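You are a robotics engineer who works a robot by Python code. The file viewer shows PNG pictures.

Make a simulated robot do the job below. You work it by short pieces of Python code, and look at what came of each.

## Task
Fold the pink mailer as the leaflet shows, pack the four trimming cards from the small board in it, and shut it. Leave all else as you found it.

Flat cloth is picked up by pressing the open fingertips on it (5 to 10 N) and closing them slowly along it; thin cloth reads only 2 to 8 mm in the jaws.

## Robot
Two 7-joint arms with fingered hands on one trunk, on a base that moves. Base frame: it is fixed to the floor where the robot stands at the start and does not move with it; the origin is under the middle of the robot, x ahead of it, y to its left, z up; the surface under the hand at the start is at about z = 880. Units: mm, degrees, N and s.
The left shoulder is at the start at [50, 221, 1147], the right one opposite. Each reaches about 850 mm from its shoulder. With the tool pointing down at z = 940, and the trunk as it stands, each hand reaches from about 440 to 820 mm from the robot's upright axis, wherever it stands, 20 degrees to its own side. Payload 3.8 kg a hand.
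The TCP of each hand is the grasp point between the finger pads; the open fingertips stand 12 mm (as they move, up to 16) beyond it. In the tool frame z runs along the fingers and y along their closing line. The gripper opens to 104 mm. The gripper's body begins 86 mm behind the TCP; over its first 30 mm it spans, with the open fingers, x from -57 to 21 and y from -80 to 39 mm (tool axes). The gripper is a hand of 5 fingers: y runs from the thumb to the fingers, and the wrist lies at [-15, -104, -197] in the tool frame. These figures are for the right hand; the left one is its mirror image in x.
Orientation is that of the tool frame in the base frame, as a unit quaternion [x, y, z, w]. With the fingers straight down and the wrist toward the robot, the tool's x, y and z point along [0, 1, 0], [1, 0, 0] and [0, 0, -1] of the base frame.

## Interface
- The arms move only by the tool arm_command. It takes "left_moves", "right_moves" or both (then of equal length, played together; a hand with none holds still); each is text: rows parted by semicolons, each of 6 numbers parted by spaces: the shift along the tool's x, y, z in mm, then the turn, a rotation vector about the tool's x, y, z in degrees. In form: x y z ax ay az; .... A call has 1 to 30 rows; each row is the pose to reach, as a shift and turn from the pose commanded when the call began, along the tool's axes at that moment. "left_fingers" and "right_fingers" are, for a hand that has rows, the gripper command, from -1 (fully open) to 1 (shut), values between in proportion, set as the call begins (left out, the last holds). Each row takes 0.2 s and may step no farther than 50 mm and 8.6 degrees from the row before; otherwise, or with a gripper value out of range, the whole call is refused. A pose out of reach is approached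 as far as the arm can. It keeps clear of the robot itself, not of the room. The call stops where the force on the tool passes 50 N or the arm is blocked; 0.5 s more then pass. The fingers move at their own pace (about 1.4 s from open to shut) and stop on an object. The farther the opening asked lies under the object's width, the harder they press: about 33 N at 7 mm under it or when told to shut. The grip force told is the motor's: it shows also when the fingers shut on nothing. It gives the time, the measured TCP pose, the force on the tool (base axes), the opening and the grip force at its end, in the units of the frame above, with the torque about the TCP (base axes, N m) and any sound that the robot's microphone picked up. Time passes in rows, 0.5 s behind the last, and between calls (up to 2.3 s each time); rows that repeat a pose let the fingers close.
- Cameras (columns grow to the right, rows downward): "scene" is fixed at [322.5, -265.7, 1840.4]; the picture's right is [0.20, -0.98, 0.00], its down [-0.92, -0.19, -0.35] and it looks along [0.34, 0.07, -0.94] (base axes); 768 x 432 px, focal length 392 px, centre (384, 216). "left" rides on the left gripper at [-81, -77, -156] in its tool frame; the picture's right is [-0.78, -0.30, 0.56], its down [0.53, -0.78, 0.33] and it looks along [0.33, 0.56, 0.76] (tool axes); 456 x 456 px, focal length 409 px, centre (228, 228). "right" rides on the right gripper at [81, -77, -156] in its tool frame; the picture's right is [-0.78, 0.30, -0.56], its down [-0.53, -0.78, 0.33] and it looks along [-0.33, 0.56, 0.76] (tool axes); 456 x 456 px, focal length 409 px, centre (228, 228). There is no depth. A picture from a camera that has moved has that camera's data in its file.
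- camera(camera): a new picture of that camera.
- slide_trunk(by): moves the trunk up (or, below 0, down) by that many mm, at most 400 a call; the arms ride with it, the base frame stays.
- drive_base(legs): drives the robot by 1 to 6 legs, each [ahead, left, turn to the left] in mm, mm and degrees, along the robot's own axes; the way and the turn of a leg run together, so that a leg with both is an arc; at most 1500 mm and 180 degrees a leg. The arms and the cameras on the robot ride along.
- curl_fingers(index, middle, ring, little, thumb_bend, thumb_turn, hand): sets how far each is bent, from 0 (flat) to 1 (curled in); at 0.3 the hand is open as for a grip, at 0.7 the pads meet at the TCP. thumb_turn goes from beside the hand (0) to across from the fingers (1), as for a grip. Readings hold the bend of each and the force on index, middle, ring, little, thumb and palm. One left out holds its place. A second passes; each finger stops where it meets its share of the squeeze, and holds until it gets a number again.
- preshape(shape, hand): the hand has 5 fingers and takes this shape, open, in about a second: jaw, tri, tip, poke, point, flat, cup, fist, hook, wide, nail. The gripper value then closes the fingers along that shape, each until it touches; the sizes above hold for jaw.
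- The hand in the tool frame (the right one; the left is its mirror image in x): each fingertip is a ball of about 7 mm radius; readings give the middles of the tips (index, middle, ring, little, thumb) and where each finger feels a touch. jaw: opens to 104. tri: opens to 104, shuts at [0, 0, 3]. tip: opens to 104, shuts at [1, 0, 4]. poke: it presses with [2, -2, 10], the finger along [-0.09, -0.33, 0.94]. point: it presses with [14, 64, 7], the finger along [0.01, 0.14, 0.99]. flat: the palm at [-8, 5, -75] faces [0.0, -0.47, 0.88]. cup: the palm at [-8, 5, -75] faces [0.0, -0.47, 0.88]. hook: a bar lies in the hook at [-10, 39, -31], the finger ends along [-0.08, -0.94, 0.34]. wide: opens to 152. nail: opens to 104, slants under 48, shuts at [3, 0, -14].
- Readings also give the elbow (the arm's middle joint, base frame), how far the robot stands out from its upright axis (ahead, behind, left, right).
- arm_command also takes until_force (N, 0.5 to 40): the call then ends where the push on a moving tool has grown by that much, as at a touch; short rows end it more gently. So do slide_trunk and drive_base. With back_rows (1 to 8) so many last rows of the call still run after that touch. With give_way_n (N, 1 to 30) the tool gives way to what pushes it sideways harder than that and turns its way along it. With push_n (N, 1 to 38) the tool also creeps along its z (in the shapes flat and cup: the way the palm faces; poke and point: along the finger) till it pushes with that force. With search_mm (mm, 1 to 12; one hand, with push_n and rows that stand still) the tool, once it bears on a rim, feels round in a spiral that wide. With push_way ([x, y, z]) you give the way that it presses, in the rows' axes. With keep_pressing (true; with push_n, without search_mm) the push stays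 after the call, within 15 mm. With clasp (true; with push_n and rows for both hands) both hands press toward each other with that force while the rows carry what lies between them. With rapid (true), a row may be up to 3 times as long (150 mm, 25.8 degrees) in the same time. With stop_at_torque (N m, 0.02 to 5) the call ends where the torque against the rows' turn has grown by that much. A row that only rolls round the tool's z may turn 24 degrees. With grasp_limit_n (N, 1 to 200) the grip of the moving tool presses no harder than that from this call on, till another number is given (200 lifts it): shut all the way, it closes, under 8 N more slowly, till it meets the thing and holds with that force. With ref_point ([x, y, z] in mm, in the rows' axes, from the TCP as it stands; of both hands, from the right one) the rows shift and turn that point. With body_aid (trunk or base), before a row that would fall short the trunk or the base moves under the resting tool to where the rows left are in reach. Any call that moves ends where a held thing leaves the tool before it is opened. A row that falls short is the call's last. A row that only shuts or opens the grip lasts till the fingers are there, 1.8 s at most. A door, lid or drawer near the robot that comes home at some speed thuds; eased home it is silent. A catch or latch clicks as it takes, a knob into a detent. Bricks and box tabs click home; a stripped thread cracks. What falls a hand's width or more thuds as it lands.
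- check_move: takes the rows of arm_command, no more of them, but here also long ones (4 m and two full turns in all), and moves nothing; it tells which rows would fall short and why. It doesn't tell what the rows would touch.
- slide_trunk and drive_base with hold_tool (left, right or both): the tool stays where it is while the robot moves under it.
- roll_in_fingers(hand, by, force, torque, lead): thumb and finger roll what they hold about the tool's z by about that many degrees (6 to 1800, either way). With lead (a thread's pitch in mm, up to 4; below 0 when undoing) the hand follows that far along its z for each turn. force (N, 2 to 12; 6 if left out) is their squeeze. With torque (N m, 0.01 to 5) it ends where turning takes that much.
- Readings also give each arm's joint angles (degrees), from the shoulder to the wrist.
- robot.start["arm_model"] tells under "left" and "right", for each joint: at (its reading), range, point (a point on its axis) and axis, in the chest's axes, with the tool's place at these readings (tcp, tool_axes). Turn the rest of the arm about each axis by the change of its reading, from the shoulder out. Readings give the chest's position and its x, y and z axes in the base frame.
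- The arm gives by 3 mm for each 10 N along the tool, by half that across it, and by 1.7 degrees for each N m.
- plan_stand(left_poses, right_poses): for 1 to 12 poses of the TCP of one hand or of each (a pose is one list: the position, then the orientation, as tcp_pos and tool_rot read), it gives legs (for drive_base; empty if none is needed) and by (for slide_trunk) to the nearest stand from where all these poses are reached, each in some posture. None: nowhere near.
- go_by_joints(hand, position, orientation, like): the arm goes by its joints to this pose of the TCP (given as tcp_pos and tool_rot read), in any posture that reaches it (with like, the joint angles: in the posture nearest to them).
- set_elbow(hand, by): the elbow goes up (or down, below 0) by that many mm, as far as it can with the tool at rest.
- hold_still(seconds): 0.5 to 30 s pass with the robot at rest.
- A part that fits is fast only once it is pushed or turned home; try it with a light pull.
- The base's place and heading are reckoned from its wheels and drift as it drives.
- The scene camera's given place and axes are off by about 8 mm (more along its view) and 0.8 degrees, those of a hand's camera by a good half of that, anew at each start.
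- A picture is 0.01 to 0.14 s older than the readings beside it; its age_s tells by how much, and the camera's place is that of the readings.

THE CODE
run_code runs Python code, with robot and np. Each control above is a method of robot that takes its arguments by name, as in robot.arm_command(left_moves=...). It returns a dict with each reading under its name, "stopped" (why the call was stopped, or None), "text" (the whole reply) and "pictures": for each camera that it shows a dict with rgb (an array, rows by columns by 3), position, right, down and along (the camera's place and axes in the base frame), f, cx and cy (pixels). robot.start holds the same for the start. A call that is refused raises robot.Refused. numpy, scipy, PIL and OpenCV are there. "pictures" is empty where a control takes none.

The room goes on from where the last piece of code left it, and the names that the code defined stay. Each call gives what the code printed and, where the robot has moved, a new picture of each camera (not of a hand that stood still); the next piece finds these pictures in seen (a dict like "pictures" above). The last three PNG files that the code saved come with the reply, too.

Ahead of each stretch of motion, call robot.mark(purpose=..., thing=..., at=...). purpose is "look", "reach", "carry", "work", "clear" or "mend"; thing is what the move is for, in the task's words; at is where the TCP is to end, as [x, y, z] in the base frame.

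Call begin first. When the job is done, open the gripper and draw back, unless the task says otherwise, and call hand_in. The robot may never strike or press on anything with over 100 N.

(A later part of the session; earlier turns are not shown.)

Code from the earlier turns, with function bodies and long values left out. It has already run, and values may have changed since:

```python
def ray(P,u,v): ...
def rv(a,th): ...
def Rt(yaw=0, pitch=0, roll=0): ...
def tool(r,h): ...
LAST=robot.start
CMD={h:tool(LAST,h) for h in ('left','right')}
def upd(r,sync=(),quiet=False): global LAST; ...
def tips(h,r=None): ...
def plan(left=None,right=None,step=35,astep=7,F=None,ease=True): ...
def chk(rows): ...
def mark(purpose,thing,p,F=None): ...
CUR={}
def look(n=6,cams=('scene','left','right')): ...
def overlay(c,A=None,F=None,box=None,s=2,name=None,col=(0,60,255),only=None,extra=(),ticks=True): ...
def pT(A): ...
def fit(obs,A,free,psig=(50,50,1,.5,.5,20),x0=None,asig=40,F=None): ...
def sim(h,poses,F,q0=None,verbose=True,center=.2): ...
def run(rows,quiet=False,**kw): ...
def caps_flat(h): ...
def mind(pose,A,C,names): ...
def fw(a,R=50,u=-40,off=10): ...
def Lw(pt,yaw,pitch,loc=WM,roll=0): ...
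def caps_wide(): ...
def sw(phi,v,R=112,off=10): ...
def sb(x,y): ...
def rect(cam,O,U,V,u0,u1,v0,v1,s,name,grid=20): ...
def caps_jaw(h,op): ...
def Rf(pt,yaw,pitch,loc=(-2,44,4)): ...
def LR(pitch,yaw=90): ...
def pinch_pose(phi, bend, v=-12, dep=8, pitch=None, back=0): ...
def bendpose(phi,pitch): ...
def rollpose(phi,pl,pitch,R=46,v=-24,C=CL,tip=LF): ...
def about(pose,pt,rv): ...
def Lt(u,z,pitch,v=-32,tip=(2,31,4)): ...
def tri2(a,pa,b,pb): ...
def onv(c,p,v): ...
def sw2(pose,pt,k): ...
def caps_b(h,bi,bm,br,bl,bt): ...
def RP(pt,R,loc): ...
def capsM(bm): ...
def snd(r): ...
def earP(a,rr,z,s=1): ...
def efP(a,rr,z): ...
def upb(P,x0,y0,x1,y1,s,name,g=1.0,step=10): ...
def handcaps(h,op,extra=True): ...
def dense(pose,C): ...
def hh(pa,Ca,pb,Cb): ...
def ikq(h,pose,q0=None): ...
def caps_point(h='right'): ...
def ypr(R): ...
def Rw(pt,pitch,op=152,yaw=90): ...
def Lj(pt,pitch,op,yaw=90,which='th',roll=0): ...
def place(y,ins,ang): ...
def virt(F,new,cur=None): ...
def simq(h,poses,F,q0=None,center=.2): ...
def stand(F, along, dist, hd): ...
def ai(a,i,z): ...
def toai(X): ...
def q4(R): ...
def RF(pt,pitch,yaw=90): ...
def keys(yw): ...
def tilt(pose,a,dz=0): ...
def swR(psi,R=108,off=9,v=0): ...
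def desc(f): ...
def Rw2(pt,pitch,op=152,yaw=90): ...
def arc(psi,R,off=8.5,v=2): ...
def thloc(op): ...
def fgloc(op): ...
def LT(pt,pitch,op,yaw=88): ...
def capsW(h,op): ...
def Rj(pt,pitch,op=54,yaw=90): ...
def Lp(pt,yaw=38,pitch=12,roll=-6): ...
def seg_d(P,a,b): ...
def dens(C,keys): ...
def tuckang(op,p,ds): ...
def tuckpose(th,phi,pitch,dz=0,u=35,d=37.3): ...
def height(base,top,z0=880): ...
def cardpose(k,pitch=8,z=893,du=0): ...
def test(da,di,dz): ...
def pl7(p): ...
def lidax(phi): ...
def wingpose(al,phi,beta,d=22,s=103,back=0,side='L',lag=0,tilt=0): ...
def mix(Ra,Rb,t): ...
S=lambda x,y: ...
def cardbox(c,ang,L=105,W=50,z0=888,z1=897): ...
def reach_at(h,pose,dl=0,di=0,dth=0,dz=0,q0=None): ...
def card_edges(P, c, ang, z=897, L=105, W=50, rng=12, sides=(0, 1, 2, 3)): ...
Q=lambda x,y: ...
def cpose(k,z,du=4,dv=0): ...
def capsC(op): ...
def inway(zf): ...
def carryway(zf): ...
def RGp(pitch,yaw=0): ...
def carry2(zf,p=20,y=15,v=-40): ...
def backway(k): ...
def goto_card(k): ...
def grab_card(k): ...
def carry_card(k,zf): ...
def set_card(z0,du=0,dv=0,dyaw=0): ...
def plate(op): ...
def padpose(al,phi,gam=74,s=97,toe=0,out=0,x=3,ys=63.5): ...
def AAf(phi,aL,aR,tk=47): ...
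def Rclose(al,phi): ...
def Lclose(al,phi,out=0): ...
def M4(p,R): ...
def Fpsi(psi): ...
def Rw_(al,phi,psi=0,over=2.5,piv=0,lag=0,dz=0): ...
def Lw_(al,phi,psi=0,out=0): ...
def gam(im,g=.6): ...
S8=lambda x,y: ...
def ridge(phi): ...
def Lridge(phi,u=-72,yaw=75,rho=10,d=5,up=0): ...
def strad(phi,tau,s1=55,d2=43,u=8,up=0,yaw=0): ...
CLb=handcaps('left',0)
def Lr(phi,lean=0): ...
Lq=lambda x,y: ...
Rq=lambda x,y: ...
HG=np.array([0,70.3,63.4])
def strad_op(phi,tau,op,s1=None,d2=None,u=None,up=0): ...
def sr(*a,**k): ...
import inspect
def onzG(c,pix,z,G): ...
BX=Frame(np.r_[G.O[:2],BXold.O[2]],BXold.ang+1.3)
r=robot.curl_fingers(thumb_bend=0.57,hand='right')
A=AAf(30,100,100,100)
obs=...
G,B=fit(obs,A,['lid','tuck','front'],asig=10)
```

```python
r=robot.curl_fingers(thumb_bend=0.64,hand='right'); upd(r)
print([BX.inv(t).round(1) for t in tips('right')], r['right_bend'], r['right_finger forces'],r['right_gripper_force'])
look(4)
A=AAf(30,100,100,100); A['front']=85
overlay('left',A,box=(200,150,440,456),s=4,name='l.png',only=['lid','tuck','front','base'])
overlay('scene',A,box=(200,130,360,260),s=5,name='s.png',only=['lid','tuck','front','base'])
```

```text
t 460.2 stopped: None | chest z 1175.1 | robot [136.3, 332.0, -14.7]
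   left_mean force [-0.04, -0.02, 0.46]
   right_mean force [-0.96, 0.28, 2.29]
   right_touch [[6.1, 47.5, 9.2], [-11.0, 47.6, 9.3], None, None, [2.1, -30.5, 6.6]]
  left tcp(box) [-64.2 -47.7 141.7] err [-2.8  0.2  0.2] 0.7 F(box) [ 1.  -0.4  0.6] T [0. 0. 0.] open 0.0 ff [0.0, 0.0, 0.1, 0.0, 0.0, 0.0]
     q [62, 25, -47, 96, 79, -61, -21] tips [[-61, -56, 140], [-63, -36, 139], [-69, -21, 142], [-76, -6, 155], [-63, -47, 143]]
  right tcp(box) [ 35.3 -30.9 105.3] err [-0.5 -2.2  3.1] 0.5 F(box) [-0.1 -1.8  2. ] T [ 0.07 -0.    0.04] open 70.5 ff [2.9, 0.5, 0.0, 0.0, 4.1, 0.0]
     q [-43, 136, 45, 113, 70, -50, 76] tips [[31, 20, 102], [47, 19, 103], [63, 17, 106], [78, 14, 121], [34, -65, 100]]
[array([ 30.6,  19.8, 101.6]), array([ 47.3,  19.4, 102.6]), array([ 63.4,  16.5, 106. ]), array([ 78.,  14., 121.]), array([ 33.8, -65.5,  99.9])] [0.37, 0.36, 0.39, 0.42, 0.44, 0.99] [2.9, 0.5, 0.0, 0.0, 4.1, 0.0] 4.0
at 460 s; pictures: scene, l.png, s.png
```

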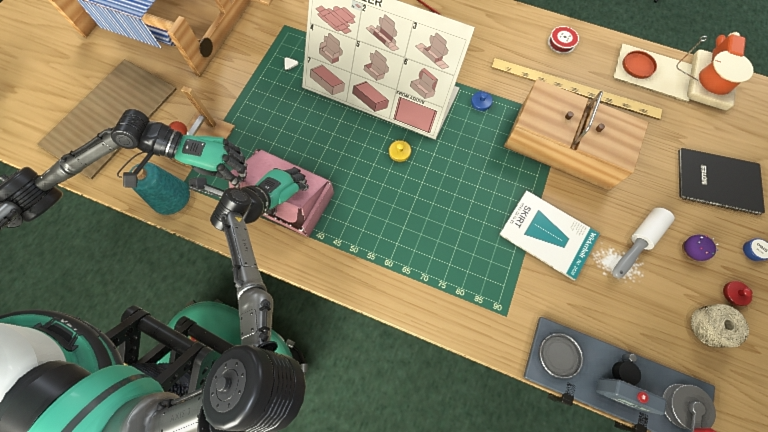

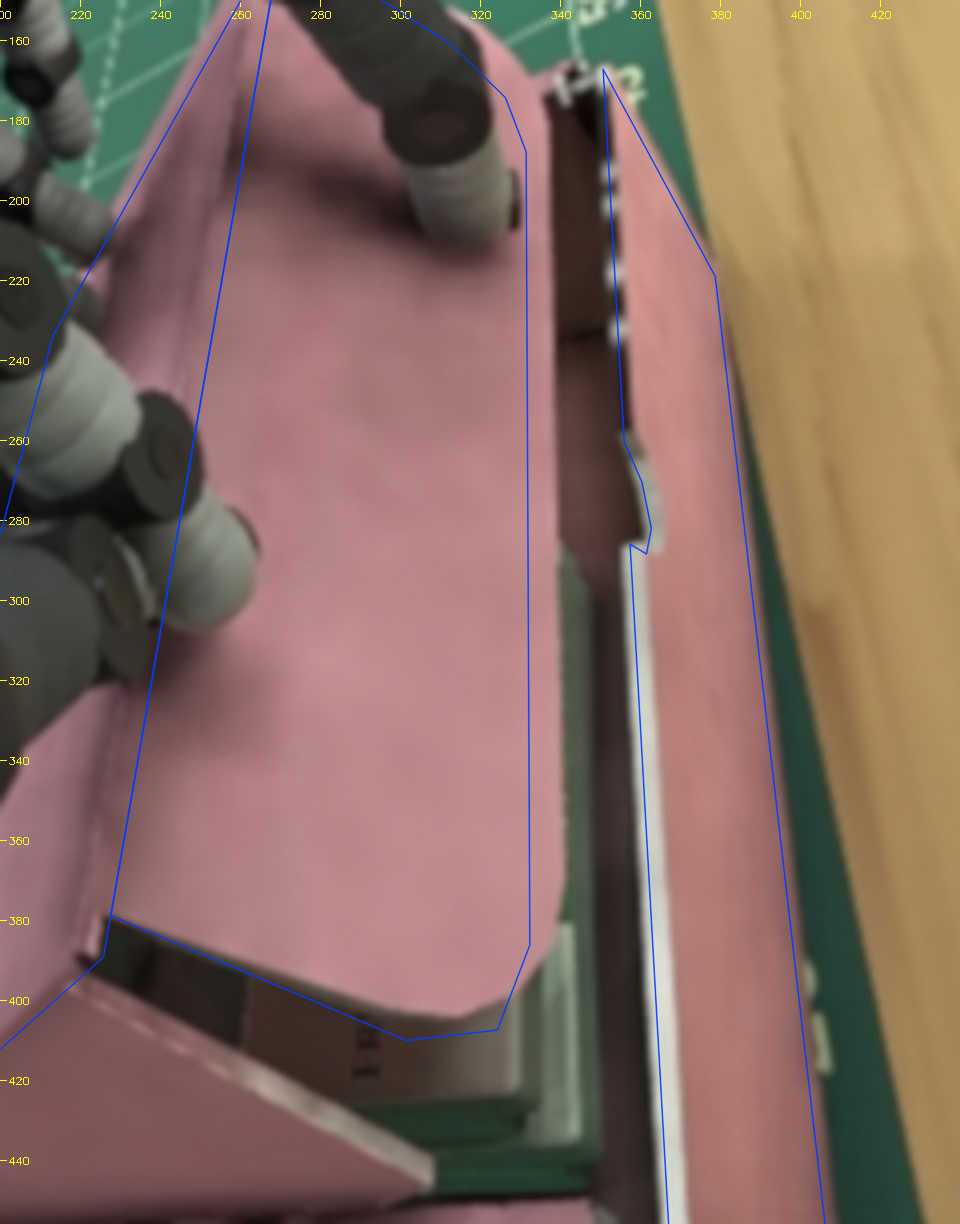

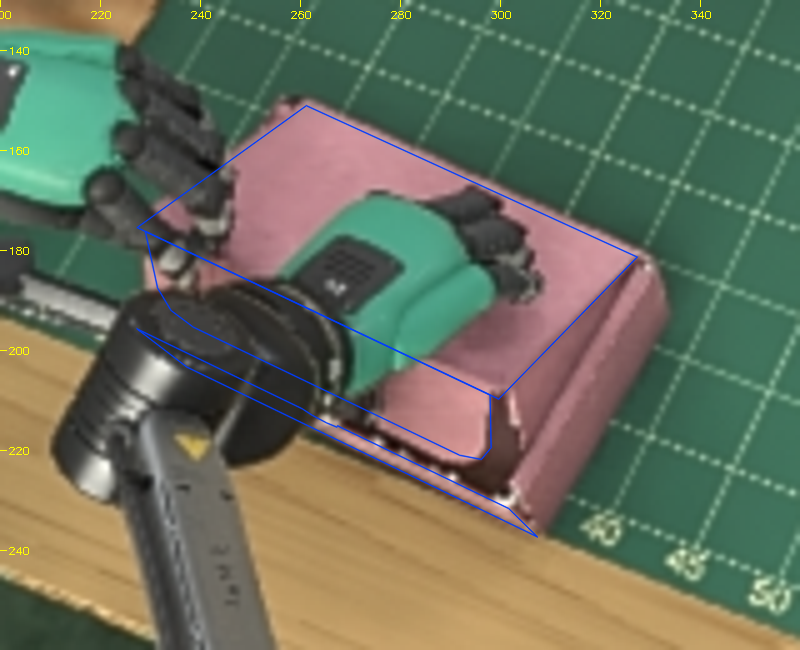

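```python
overlay('right',None,box=(0,300,300,456),s=4,name='r.png')
P=CUR['right']; g=P['rgb'].astype(float)
for x in (10,60,100,150):
    y0=int(300+ x*0.38); print(x,[(y,int(g[y,x].mean())) for y in range(y0,y0+36,1)])
P=CUR['left']; g=P['rgb'].astype(float)
for y in (220,300,350):
    print(y,[(x,int(g[y,x].mean())) for x in range(334,370,1)])
print(BX.inv(CUR['right']['position']),BX.inv(CUR['left']['position']),BX.inv(CUR['scene']['position']))
```

```text
10 [(303, 160), (304, 161), (305, 162), (306, 187), (307, 66), (308, 11), (309, 27), (310, 27), (311, 27), (312, 27), (313, 28), (314, 27), (315, 25), (316, 25), (317, 24), (318, 25), (319, 23), (320, 23), (321, 23), (322, 24), (323, 3), (324, 75), (325, 218), (326, 186), (327, 187), (328, 188), (329, 186), (330, 186), (331, 195), (332, 202), (333, 139), (334, 150), (335, 151), (336, 151), (337, 154), (338, 151)]
60 [(322, 154), (323, 155), (324, 155), (325, 157), (326, 156), (327, 157), (328, 159), (329, 184), (330, 67), (331, 14), (332, 29), (333, 28), (334, 28), (335, 28), (336, 24), (337, 24), (338, 23), (339, 26), (340, 21), (341, 23), (342, 24), (343, 29), (344, 27), (345, 21), (346, 0), (347, 237), (348, 189), (349, 182), (350, 186), (351, 187), (352, 186), (353, 188), (354, 194), (355, 125), (356, 140), (357, 140)]
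100 [(338, 150), (339, 150), (340, 151), (341, 152), (342, 152), (343, 152), (344, 151), (345, 151), (346, 151), (347, 159), (348, 166), (349, 8), (350, 26), (351, 31), (352, 31), (353, 30), (354, 29), (355, 32), (356, 23), (357, 23), (358, 25), (359, 26), (360, 30), (361, 30), (362, 31), (363, 30), (364, 30), (365, 28), (366, 14), (367, 67), (368, 186), (369, 165), (370, 171), (371, 165), (372, 168), (373, 158)]
150 [(357, 137), (358, 138), (359, 139), (360, 139), (361, 142), (362, 142), (363, 143), (364, 143), (365, 142), (366, 143), (367, 143), (368, 141), (369, 144), (370, 150), (371, 157), (372, 16), (373, 40), (374, 37), (375, 38), (376, 36), (377, 36), (378, 31), (379, 31), (380, 32), (381, 34), (382, 36), (383, 38), (384, 37), (385, 36), (386, 35), (387, 62), (388, 47), (389, 39), (390, 29), (391, 19), (392, 36)]
220 [(334, 148), (335, 150), (336, 149), (337, 131), (338, 88), (339, 51), (340, 44), (341, 43), (342, 42), (343, 40), (344, 40), (345, 39), (346, 39), (347, 38), (348, 38), (349, 38), (350, 47), (351, 83), (352, 122), (353, 135), (354, 132), (355, 133), (356, 150), (357, 164), (358, 166), (359, 163), (360, 163), (361, 165), (362, 165), (363, 164), (364, 162), (365, 161), (366, 159), (367, 159), (368, 158), (369, 155)]
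300 [(334, 154), (335, 154), (336, 155), (337, 155), (338, 148), (339, 124), (340, 93), (341, 79), (342, 77), (343, 77), (344, 74), (345, 71), (346, 64), (347, 53), (348, 42), (349, 38), (350, 38), (351, 41), (352, 44), (353, 45), (354, 47), (355, 71), (356, 125), (357, 171), (358, 185), (359, 184), (360, 181), (361, 171), (362, 153), (363, 142), (364, 143), (365, 142), (366, 143), (367, 142), (368, 143), (369, 145)]
350 [(334, 159), (335, 160), (336, 162), (337, 163), (338, 165), (339, 160), (340, 137), (341, 103), (342, 82), (343, 78), (344, 78), (345, 76), (346, 72), (347, 63), (348, 52), (349, 47), (350, 48), (351, 49), (352, 50), (353, 52), (354, 54), (355, 55), (356, 54), (357, 57), (358, 90), (359, 149), (360, 192), (361, 203), (362, 202), (363, 201), (364, 192), (365, 163), (366, 144), (367, 142), (368, 143), (369, 143)]
[ -46.93 -111.55  256.06] [-163.98 -158.66  252.82] [ 399.97 -246.57  957.45]
at 460 s; pictures: r.png
```

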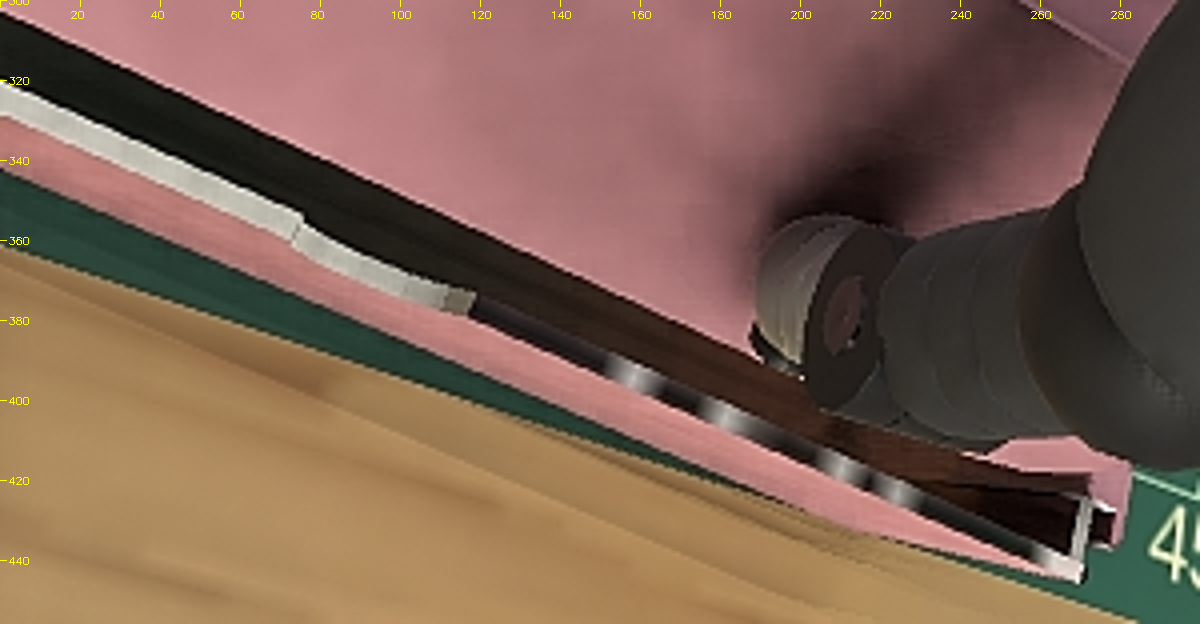

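```python
def vzray(c,pix):
    P=CUR[c]; o=BX.inv(P['position']); d=BX.R.T@ray(P,*pix); return o,d
def ang(c,pix):
    o,d=vzray(c,pix); return o[1:],d[1:]/np.linalg.norm(d[1:])
def isect(a,b):
    t=np.linalg.solve(np.c_[a[1],-b[1]],b[0]-a[0]); return a[0]+t[0]*a[1]
tipL=ang('left',(340.2,300.5)); tipR=ang('right',(60.5,330.3))
wL=ang('left',(356.3,300.5)); wR=ang('right',(60.5,347))
t=isect(tipL,tipR); w=isect(wL,wR); print('tip',t,'wall',w,'rel',t-w)
# force the wall to its known height
def atz(a,z): return a[0][0]+a[1][0]*(z-a[0][1])/a[1][1]
for z in (74,76,78,80): print(z,'L',atz(tipL,z)-atz(wL,63),'R',atz(tipR,z)-atz(wR,63))
print(atz(wL,63),atz(wR,63))
```

```text
tip [-63.62  67.81] wall [-66.33  52.08] rel [ 2.7  15.73]
74 L 4.5453077085822855 R 3.5473818943537623
76 L 3.517939153552419 R 3.0381782877722543
78 L 2.4905705985225524 R 2.5289746811907463
80 L 1.4632020434926716 R 2.019771074609224
-71.35075484582163 -68.74834544827605
at 460 s; pictures: none, as the robot has not moved
```

```python
C0=BX.invp(CMD['right'])
IDX=np.array([30.6,19.8,101.6])+(C0[0]-BX.inv(tool(LAST,'right')[0]))
def swing(dphi,dp=None,dv=0):
    dp=dphi if dp is None else dp
    Rl=rv([1,0,0],np.radians(dphi)); Rh=rv([1,0,0],np.radians(dp))
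    i=HG+Rl@(IDX-HG)+[0,dv,0]
    return (i+Rh@(C0[0]-IDX),Rh@C0[1])
for a in (0,4,10): 
    p=swing(a); print(a,p[0].round(1),(p[0]+p[1]@np.array(LAST['right_fingertips'][4])).round(1),(p[0]+p[1]@np.array(LAST['right_fingertips'][0])).round(1))
rows={'right':[BX.w(swing(a,a*.9)) for a in (1,2,3,3.8)]}
chk({'right':[BX.w(swing(a,a*.9)) for a in (1,2,3,4,6,8,10,11)]})
CL=handcaps('left') if False else None
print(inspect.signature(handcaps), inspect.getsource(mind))
```

```text
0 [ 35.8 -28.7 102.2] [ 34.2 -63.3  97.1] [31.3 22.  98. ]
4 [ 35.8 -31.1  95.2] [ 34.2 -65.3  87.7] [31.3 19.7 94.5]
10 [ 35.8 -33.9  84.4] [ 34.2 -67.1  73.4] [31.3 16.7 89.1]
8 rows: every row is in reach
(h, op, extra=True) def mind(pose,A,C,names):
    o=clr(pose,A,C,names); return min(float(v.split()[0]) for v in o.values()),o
at 460 s; pictures: scene
```

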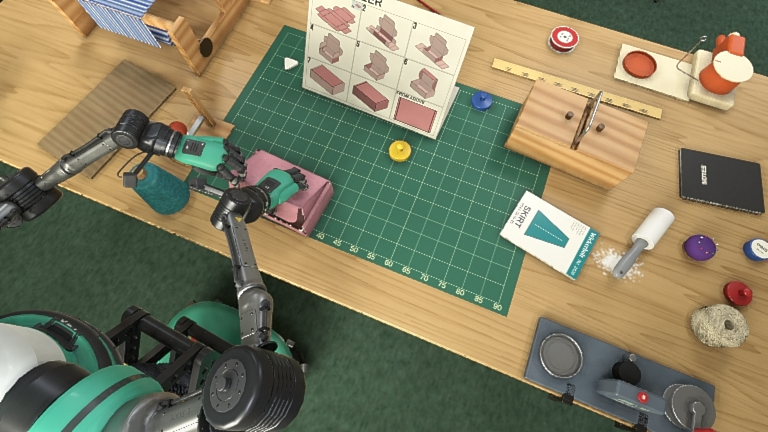

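```python
pl=BX.invp(tool(LAST,'left')); CR=handcaps('right',70)
print([ (a,hh(pl,CLb,swing(a,a*.9),CR)) for a in (0,2,4,7,10,12)])
assert min(hh(pl,CLb,swing(a,a*.9),CR)[0] for a in (0,2,4))>10
mark('work','lid of the pink mailer',swing(3.8,3.4)[0])
r=run(rows)
look(4)
A=AAf(26,100,100,96); A['front']=85
overlay('left',A,box=(200,150,440,456),s=4,name='l.png',only=['lid','tuck','front','base'])
overlay('right',None,box=(0,240,340,456),s=3,name='r.png')
```

```text
[(0, (23, 'b1', 'cam')), (2, (27, 'b1', 'cam')), (4, (30, 'b1', 'cam')), (7, (37, 'b1', 'cam')), (10, (38, 'i', 'p')), (12, (37, 'i', 'b1'))]
t 461.4 stopped: None | chest z 1175.1 | robot [136.3, 332.0, -14.7]
   right_touch [[5.8, 47.3, 8.9], [-10.8, 48.2, 9.0], None, None, [2.1, -29.0, 7.3]]
  left tcp(box) [-64.2 -47.9 141.5] err [-2.8 -0.   0. ] 0.7 F(box) [ 0.2  0.  -0.4] T [0.03 0.01 0.  ] open 0.0 ff [0.0, 0.1, 0.1, 0.0, 0.0, 0.0]
     q [62, 25, -47, 96, 79, -61, -21] tips [[-61, -56, 140], [-63, -36, 139], [-69, -21, 142], [-76, -7, 155], [-63, -47, 143]]
  right tcp(box) [ 35.3 -32.8  98.7] err [-0.5 -1.7  2.8] 0.5 F(box) [-0.  -2.1  4.5] T [ 0.08 -0.01  0.02] open 68.8 ff [3.5, 0.4, 0.1, 0.0, 4.0, 0.0]
     q [-44, 135, 44, 116, 63, -49, 82] tips [[31, 18, 98], [47, 18, 99], [64, 15, 102], [78, 11, 117], [33, -67, 92]]
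at 461 s; pictures: scene, right, l.png, r.png
```

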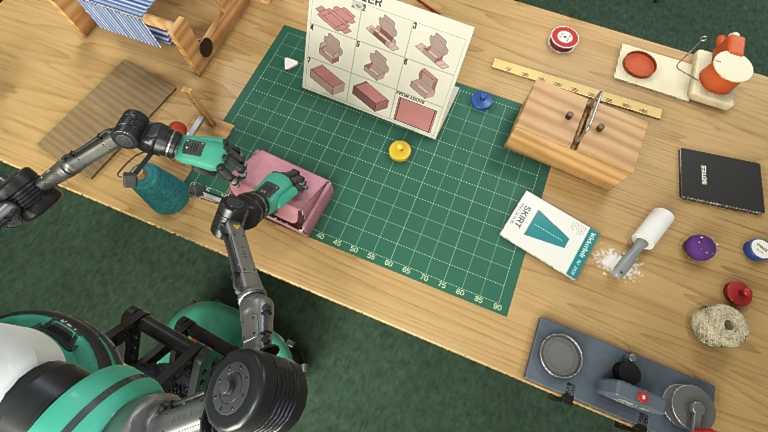

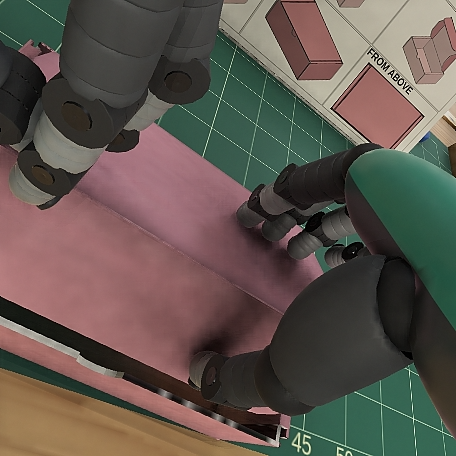

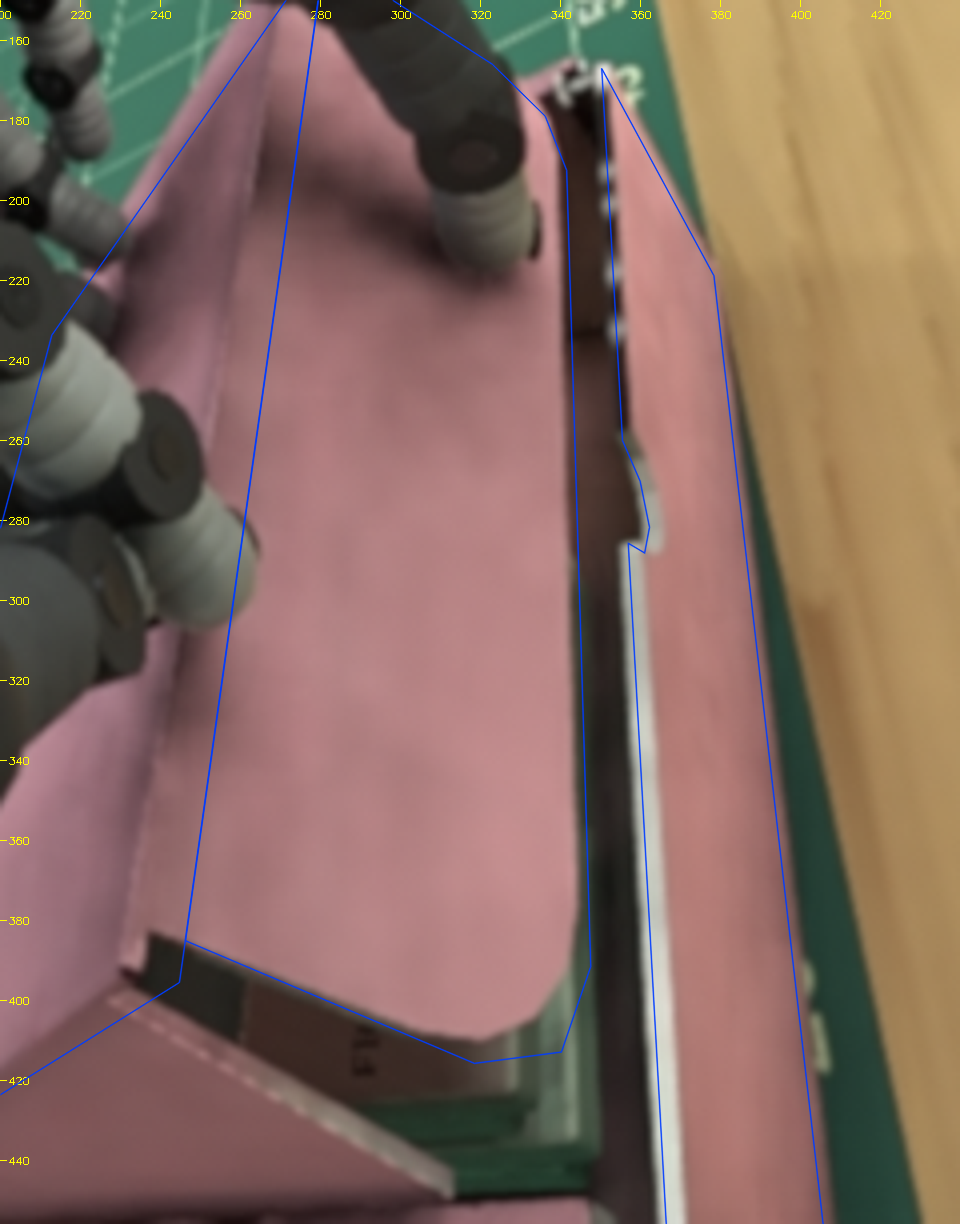

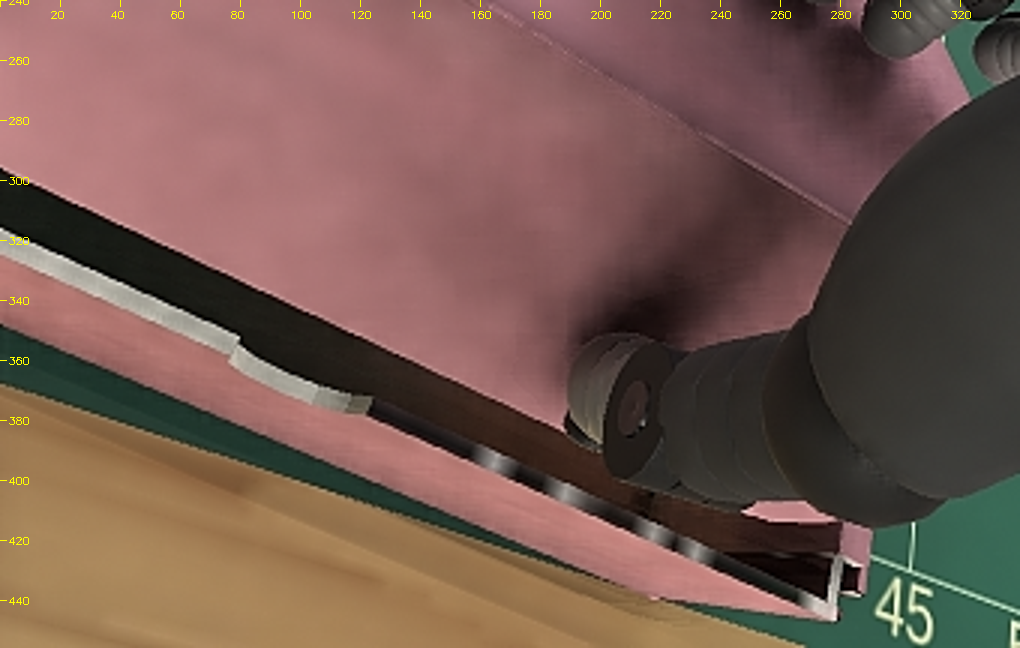

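```python
def edges(c,line,fixed):
    g=CUR[c]['rgb'].astype(float).mean(2); pr=g[line,fixed] if c=='right' else g[fixed,line]
    d=np.diff(pr); i=d.argmin(); j=i+3+d[i+3:].argmax()
    def sub(k):
        w=np.abs(d[k-1:k+2]); return line[0]+k+1+((w*[-1,0,1]).sum()/w.sum())
    return sub(i),sub(j)
def margin(yl=300,xr=50,rl=(330,366),rr=(305,352)):
    a,b=edges('left',np.arange(*rl),yl); c,d=edges('right',np.arange(*rr),xr); print(a,b,c,d)
    tL,wL,tR,wR=ang('left',(a,yl+.5)),ang('left',(b,yl+.5)),ang('right',(xr+.5,c)),ang('right',(xr+.5,d))
    for z in (60,64,68,70,72,74,76): print(z,'L %.1f R %.1f'%(atz(tL,z)-atz(wL,63),atz(tR,z)-atz(wR,63)))
margin(yl=350)
obs=[('left',(237,383),'tuck',(-92.5,260.5,-3)),
('left',(344.5,360),'tuck',(-75,318,-3),(75,318,-3)),('left',(340,205),'tuck',(-75,318,-3),(75,318,-3)),
('left',(280,399.5),'tuck',(-92.5,260.5,-3),(-92.5,300,-3)),
('left',(363,300),'front',(-100,-130,-3),(100,-130,-3)),('left',(372.5,455),'front',(-100,-130,-3),(100,-130,-3)),
('left',(356.5,300),'front',(-100,-130,0),(100,-130,0)),('left',(365.5,455),'front',(-100,-130,0),(100,-130,0)),
('left',(391,300),'front',(-100,-67,-3),(100,-67,-3)),('left',(409.5,455),'front',(-100,-67,-3),(100,-67,-3)),
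('left',(379.5,213),'front',(105.5,-67,-3)),('left',(362,285),'front',(-10,-130,-3)),('left',(354,165),'front',(105.5,-130,-3)),
('left',(230,392),'lid',(-97,260.5,-3)),
('scene',(260.7,150),'lid',(-97,130.5,-3)),('scene',(327,180.8),'lid',(97,130.5,-3))]
G,B=fit(obs,A,['lid','tuck','front'],asig=10)
print(180-B['back']-B['lid'])
for ph in (28,27,25,23,21,20,18):
    T=pT({**B,'lid':180-B['back']-ph}); print(ph,(T['tuck']@[0,318,-3,1])[:3].round(1),(T['front']@[0,-130,0,1])[:3].round(1))
```

```text
343.9263157894737 358.3164893617021 320.0182149362477 338.83699059561127
60 L 9.8 R 8.0
64 L 7.7 R 6.7
68 L 5.7 R 5.3
70 L 4.7 R 4.7
72 L 3.7 R 4.0
74 L 2.7 R 3.4
76 L 1.7 R 2.7
pose [-0.2 -0.1  1.3 -0.  -0.4 -0.2] {'lid': '65.1±0.5', 'tuck': '96.8±1.1', 'front': '84.8±0.7'} res [ 1.9 -0.4  0.1 -0.2  0.3  0.4 -0.1 -0.6 -0.2 -0.4 -0.6  1.6  3.  -0.4 -0.1 -0.3 -0.5 -2.1  0.7  1.  -0.1  0.6 -1.5]
27.88817106914098
28 [  0.  -68.   71.9] [  0.  -72.7  62.7]
27 [  0.  -68.2  69.5] [  0.  -72.7  62.7]
25 [  0.  -68.3  64.7] [  0.  -72.7  62.7]
23 [  0.  -68.2  59.8] [  0.  -72.7  62.7]
21 [  0. -68.  55.] [  0.  -72.7  62.7]
20 [  0.  -67.9  52.6] [  0.  -72.7  62.7]
18 [  0.  -67.4  47.8] [  0.  -72.7  62.7]
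at 461 s; pictures: none, as the robot has not moved
```

```python
rows={'right':[BX.w(swing(a,a*.9)) for a in (4.8,6,7.2,8.4,9.5,10.4,11)]}
p=swing(11,9.9); print((p[0]+p[1]@np.array(LAST['right_fingertips'][4])).round(1))
mark('work','lid of the pink mailer',p[0])
r=run(rows,until_force=8); snd(r)
look(4)
A=AAf(21,100,100,96); A['front']=85
overlay('left',A,box=(200,150,440,456),s=4,name='l.png',only=['lid','tuck','front','base'])
overlay('scene',A,box=(200,130,360,260),s=5,name='s.png',only=['lid','front'])
```

```text
[ 33.5 -67.5  73.6]
t 463.2 stopped: None | chest z 1175.1 | robot [136.3, 332.0, -14.7]
   right_touch [[5.6, 47.4, 9.1], [-11.3, 47.8, 9.0], None, None, [1.4, -28.2, 7.3]]
  left tcp(box) [-64.1 -47.9 141.6] err [-2.7 -0.1  0.1] 0.7 F(box) [0.4 0.5 0.1] T [-0.03 -0.02 -0.01] open 0.0 ff [0.0, 0.1, 0.1, 0.1, 0.1, 0.0]
     q [62, 25, -47, 96, 79, -61, -21] tips [[-61, -56, 140], [-63, -36, 139], [-68, -21, 142], [-75, -7, 155], [-63, -47, 143]]
  right tcp(box) [ 35.9 -34.4  87.6] err [0.1 0.  4.1] 0.6 F(box) [-0.7 -1.4  4. ] T [0.09 0.05 0.03] open 68.1 ff [3.7, 0.5, 0.0, 0.1, 3.5, 0.0]
     q [-46, 133, 43, 121, 47, -51, 94] tips [[31, 15, 92], [48, 16, 94], [64, 12, 97], [79, 7, 111], [34, -67, 77]]
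at 463 s; pictures: scene, right, l.png, s.png
```

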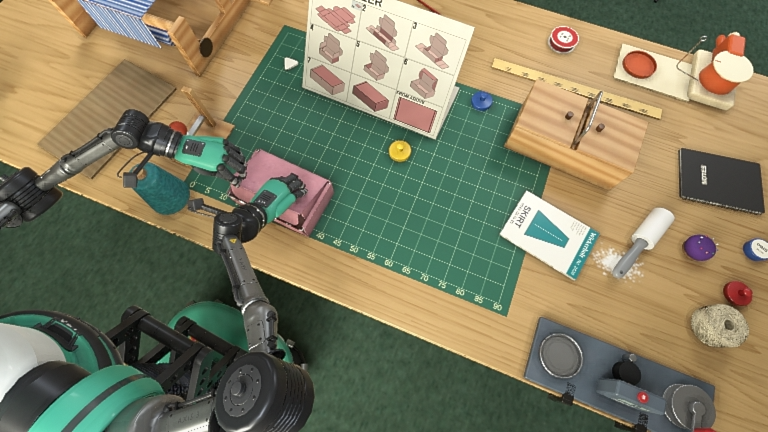

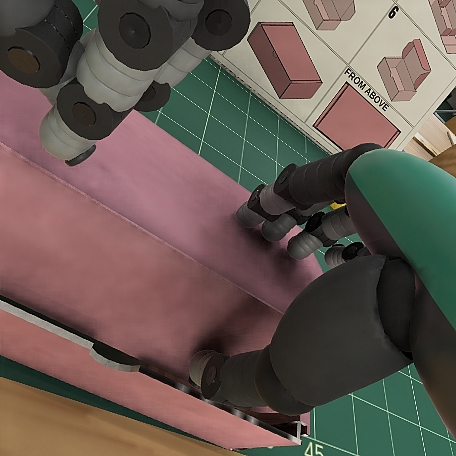

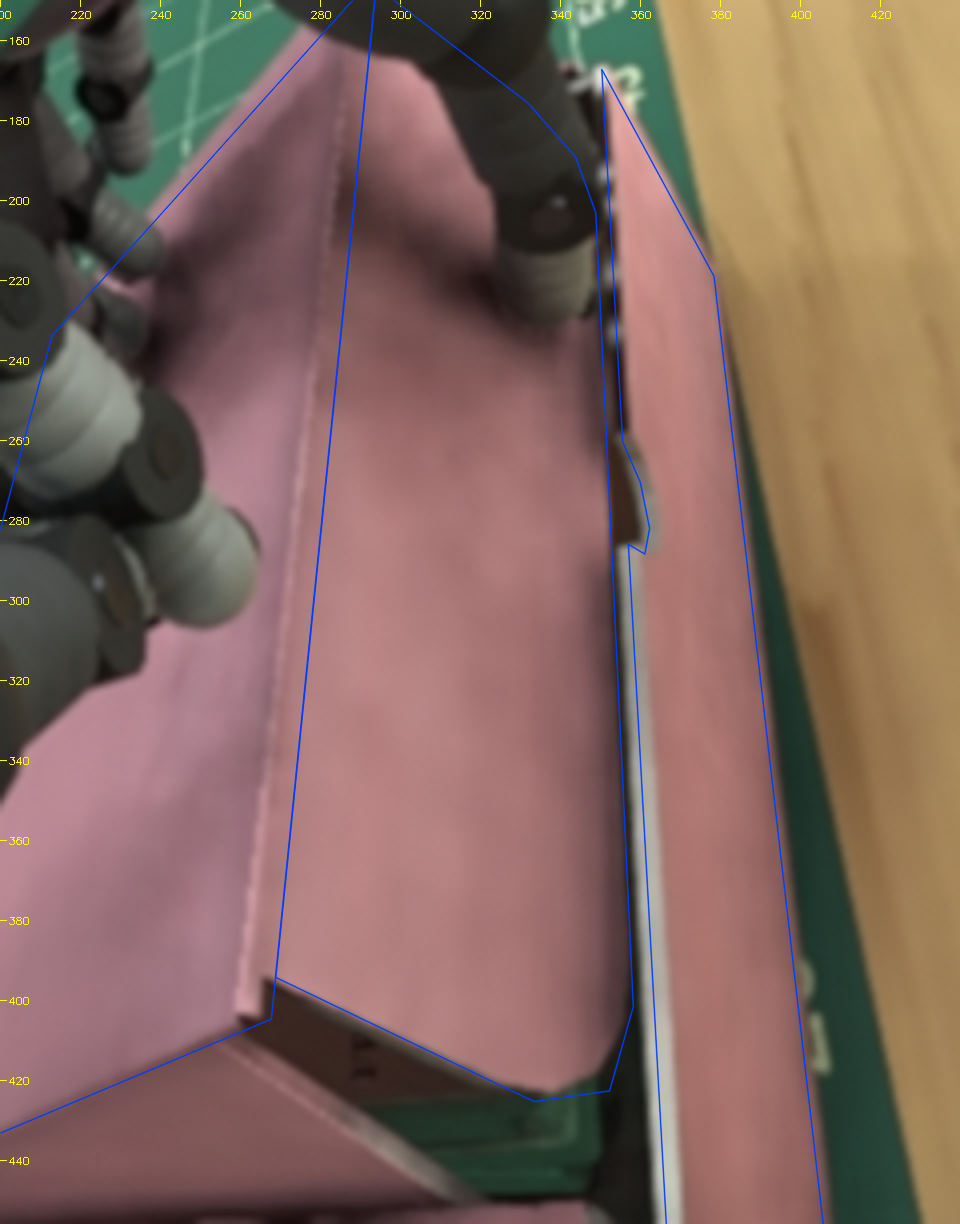

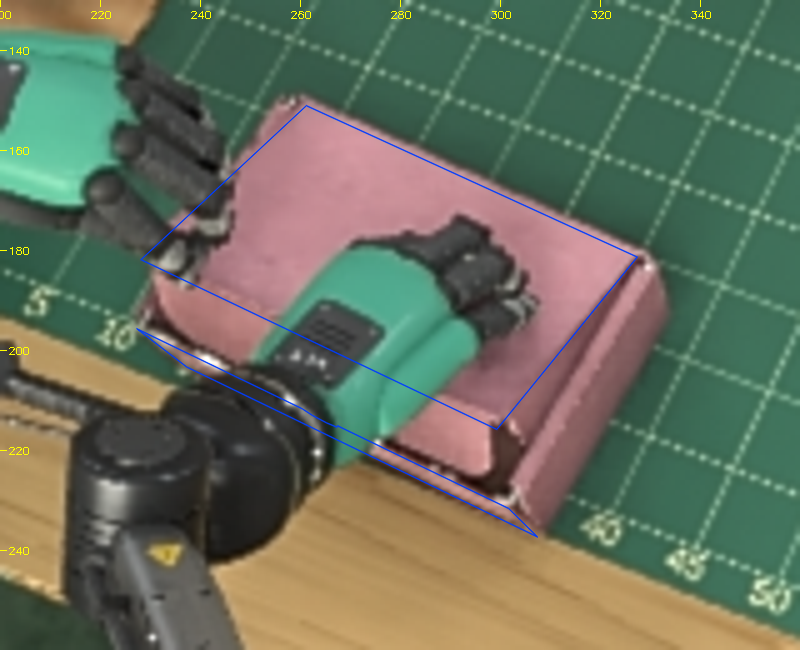

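```python
CLm=BX.invp(tool(LAST,'left')); RLc=BX.invp(CMD['left'])[1]
lt=np.array(LAST['left_fingertips'])@CLm[1].T; print(lt.round(1))
def lpress(phi,s=116,u=-60,deep=0):
    es,ni=lidax(phi); c=HG+s*es-10*ni+[u,0,0]
    p=c-lt[0]
    # rest on whichever tip touches first
    gap=min((p+t-HG)@(-ni)-10 for t in lt); p=p+ni*gap
    return (p+ni*deep,RLc)
pr=BX.invp(tool(LAST,'right'))
for ph in (21.5,15,8,0,-2):
    p=lpress(ph); print(ph,p[0].round(1),hh(p,CLb,pr,CR),mind(p,AAf(ph,95,95,92),CLb,['sideL','topL','front'])[0])
a=lpress(21.5,deep=1)
rows=plan(left=[(a[0]+[0,-4,13],RLc),a],step=9)
print(len(rows['left']),[hh(BX.invp(w),CLb,pr,CR)[0] for w in rows['left']],[mind(BX.invp(w),AAf(21.5,95,95,96),CLb,['lid','tuck'])[0] for w in rows['left']])
chk({'left':rows['left']+[BX.w(lpress(p)) for p in (15,8,0,-4)]})
RE=(np.array([260,-60,200.]),Rt(0,0))
rr=plan(right=[(pr[0]+[8,-6,45],pr[1]),(np.array([110,-55,175.]),Rt(0,6)),RE],step=35); chk(rr)
```

```text
[[  3.   -8.4  -1.7]
 [  1.1  11.8  -2.3]
 [ -4.4  27.    0.7]
 [-11.4  41.3  13.1]
 [  1.5   0.5   1.1]]
21.5 [-63.  -25.5 116.9] (38, 'i', 'b1') 46.0
15 [-63.  -30.7 104.8] (42, 'i', 'b1') 35.0
8 [-63.  -34.8  91.2] (48, 'i', 'b1') 23.0
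0 [-63.  -37.3  75.7] (56, 'm', 'i') 12.0
-2 [-63.  -37.6  72.4] (57, 'm', 'i') 9.0
6 [36, 36, 36, 37, 37, 38] [14.0, 13.0, 11.0, 7.0, 1.0, -2.0]
10 rows: every row is in reach
10 rows: every row is in reach
at 463 s; pictures: scene
```

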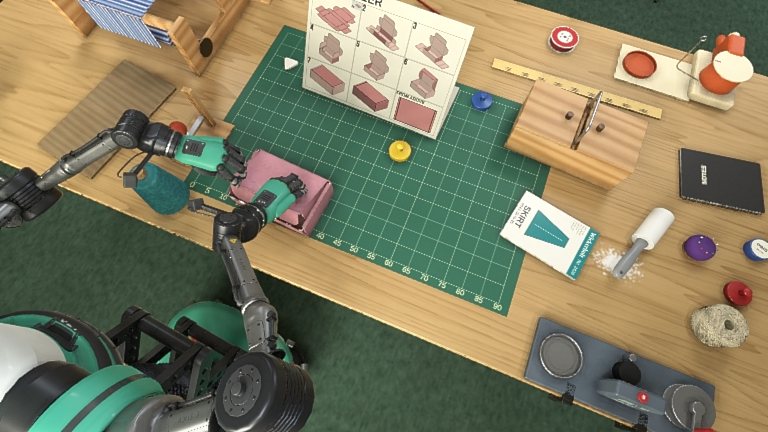

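```python
p=lpress(-3); w=p[0]+p[1]@np.array([15,-104,-197.]); print('wrist',w.round(),'elbow now',BX.inv(np.array(LAST['left_elbow'])).round(),'cam',(p[0]+p[1]@np.array([-81,-77,-156.])).round())
D=dense(p,CLb)
for n,o in (('cone',(-295,-110,125)),('ball',(-285,30,135)),('post',(-290,115,160))):
    print(n,min((round(np.linalg.norm(d[1]-o)-d[2]),d[0]) for d in D))
mark('reach','lid of the pink mailer',a[0])
r=run(rows); snd(r); print(r.get('left_touch'))
```

```text
wrist [-233.  -71.  211.] elbow now [-455. -282.  151.] cam [-167. -152.  185.]
cone (71, 'w')
ball (95, 'w')
post (159, 'w')
t 464.8 stopped: None | chest z 1176.8 | robot [136.3, 332.0, -14.7]
   right_touch [[5.3, 46.8, 9.2], [-11.1, 47.7, 9.6], None, None, [1.9, -27.8, 6.7]]
  left tcp(box) [-64.6 -27.  115.9] err [-1.6 -1.1 -0.1] 0.7 F(box) [-0.6 -0.7  3.1] T [-0.04  0.    0.  ] open 0.0 ff [0.0, 0.1, 0.0, 0.1, 0.0, 0.0]
     q [61, 23, -47, 90, 80, -59, -27] tips [[-62, -35, 114], [-63, -15, 114], [-69, 0, 117], [-76, 14, 129], [-63, -26, 117]]
  right tcp(box) [ 34.3 -35.8  87.1] err [-1.5 -1.4  3.6] 0.6 F(box) [-0.9 -2.1  2.1] T [0.15 0.03 0.05] open 68.2 ff [3.3, 0.4, 0.0, 0.0, 3.3, 0.0]
     q [-46, 133, 43, 121, 47, -51, 94] tips [[30, 14, 91], [46, 14, 93], [62, 11, 96], [77, 6, 110], [32, -69, 77]]
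None
at 465 s; pictures: scene, left
```

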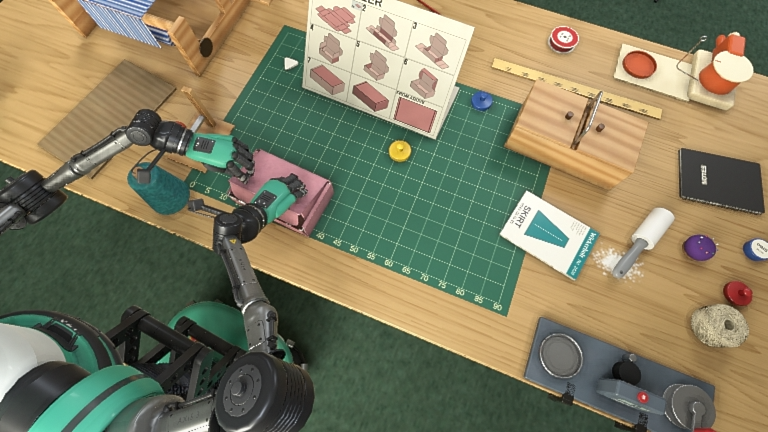

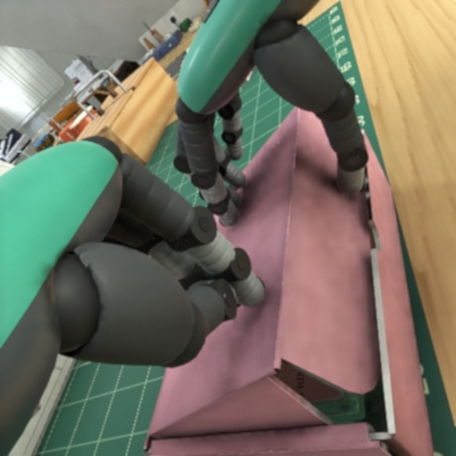

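```python
print(BX.inv(np.array(LAST['left_elbow'])).round())
o=sim('left',[lpress(p) for p in (21.5,15,8,0,-3)],BX)
print(o)
```

```text
[-445. -282.  147.]
  e0 m46 [61, 23, -47, 90, 81, -58, -28] reach 481 elbow [-447. -284.  147.]
  e0 m47 [60, 24, -48, 91, 81, -57, -28] reach 477 elbow [-451. -289.  142.]
  e0 m48 [58, 25, -49, 92, 80, -56, -28] reach 475 elbow [-454. -293.  136.]
  e0 m48 [57, 25, -49, 92, 80, -54, -29] reach 475 elbow [-455. -298.  130.]
  e0 m48 [56, 25, -49, 92, 80, -54, -30] reach 475 elbow [-455. -300.  128.]
[ 56.21  24.94 -49.37  91.68  80.08 -53.83 -29.75]
at 465 s; pictures: none, as the robot has not moved
```

```python
look(4)
p,R=tool(LAST,'left'); w=p+R@np.array([15,-104,-197.]); e=np.array(LAST['left_elbow'])
ex=[w+(e-w)*t for t in np.linspace(0,1,6)]+[BX.p((-295,-110,125)),BX.p((-295,-110,0)),BX.p((-285,30,135)),BX.p((-290,115,160))]
overlay('scene',None,box=(0,80,260,240),s=4,name='s.png',extra=ex)
A=AAf(21,100,100,96); A['front']=85
overlay('left',A,s=2,name='l.png',only=['lid','tuck','front','base'])
```

```text
at 465 s; pictures: s.png, l.png
```

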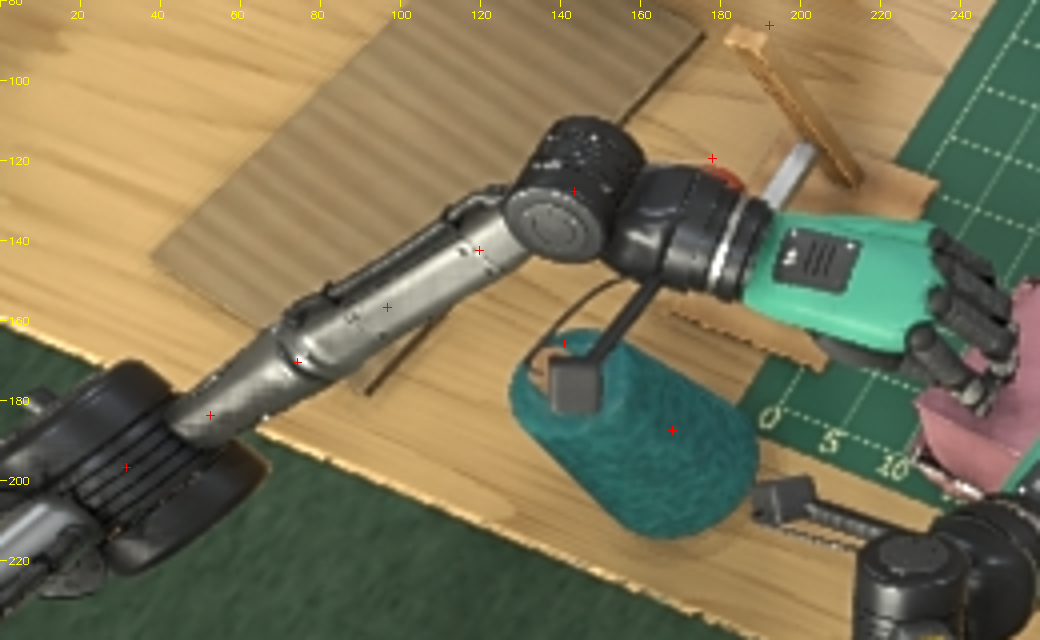

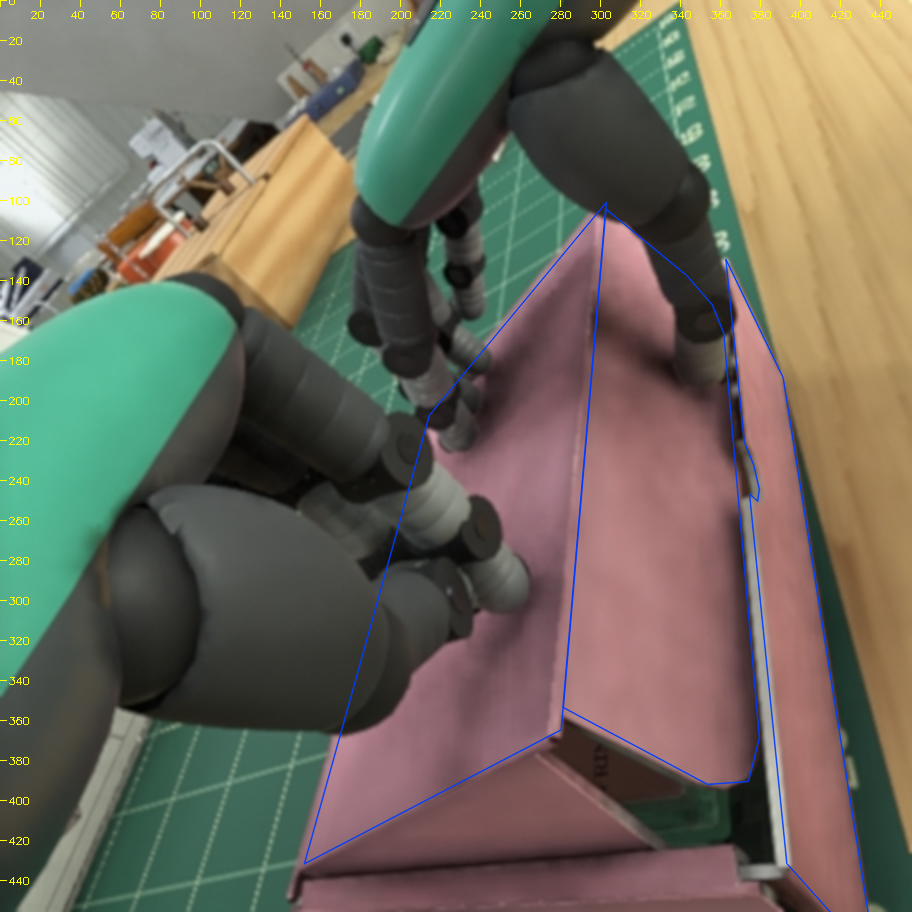

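```python
pr=BX.invp(CMD['right'])
rows=plan(right=[(pr[0]+[6,-4,45],pr[1]),(np.array([110,-55,178.]),Rt(0,6)),RE],step=30)
n=len(rows['right']); ts=np.linspace(0,1,n+1)[1:]; e=ts*ts*(3-2*ts)
rows['left']=[BX.w(lpress(21.5-15.5*t,deep=1)) for t in e]
CRo=handcaps('right',104)
print(n,[hh(BX.invp(a),CLb,BX.invp(b),CRo)[0] for a,b in zip(rows['left'],rows['right'])])
print([mind(BX.invp(b),AAf(21.5-15.5*t,95,95,100),CRo,['lid','tuck','front','sideR'])[0] for b,t in zip(rows['right'],e)])
ok=chk(rows); assert ok
mark('work','lid of the pink mailer',lpress(6,deep=1)[0])
r=run(rows,right_fingers=-1); snd(r)
look(4)
A=AAf(7,100,100,92); A['front']=85
overlay('left',A,s=2,name='l.png',only=['lid','front','base'])
overlay('scene',A,box=(200,130,360,260),s=5,name='s.png',only=['lid','front'])
```

```text
11 [42, 59, 75, 98, 123, 151, 180, 209, 237, 266, 280]
[12.0, 34.0, 48.0, 66.0, 82.0, 98.0, 115.0, 136.0, 158.0, 177.0, 188.0]
11 rows: every row is in reach
t 467.5 stopped: None | chest z 1173.0 | robot [136.3, 332.0, -14.7]
  left tcp(box) [-63.  -34.9  86.3] err [-0.1  0.8  0.1] 0.7 F(box) [0.  0.8 2. ] T [-0.05  0.01  0.03] open 0.0 ff [0.0, 0.0, 0.1, 0.1, 0.0, 0.0]
     q [58, 24, -48, 92, 79, -57, -28] tips [[-60, -43, 85], [-62, -23, 84], [-67, -8, 87], [-74, 6, 99], [-62, -34, 87]]
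  right tcp(box) [260.9 -62.6 202.4] err [ 0.9 -2.6  2.4] 0.5 F(box) [-0.9 -0.6  0.6] T [-0.02  0.   -0.03] open 98.8 ff [0.0, 0.1, 0.1, 0.0, 0.0, 0.0]
     q [-17, 102, 36, 106, 89, -63, 24] tips [[255, -4, 200], [272, -3, 199], [288, -2, 203], [303, -6, 222], [261, -121, 201]]
at 468 s; pictures: scene, right, left, l.png, s.png
```

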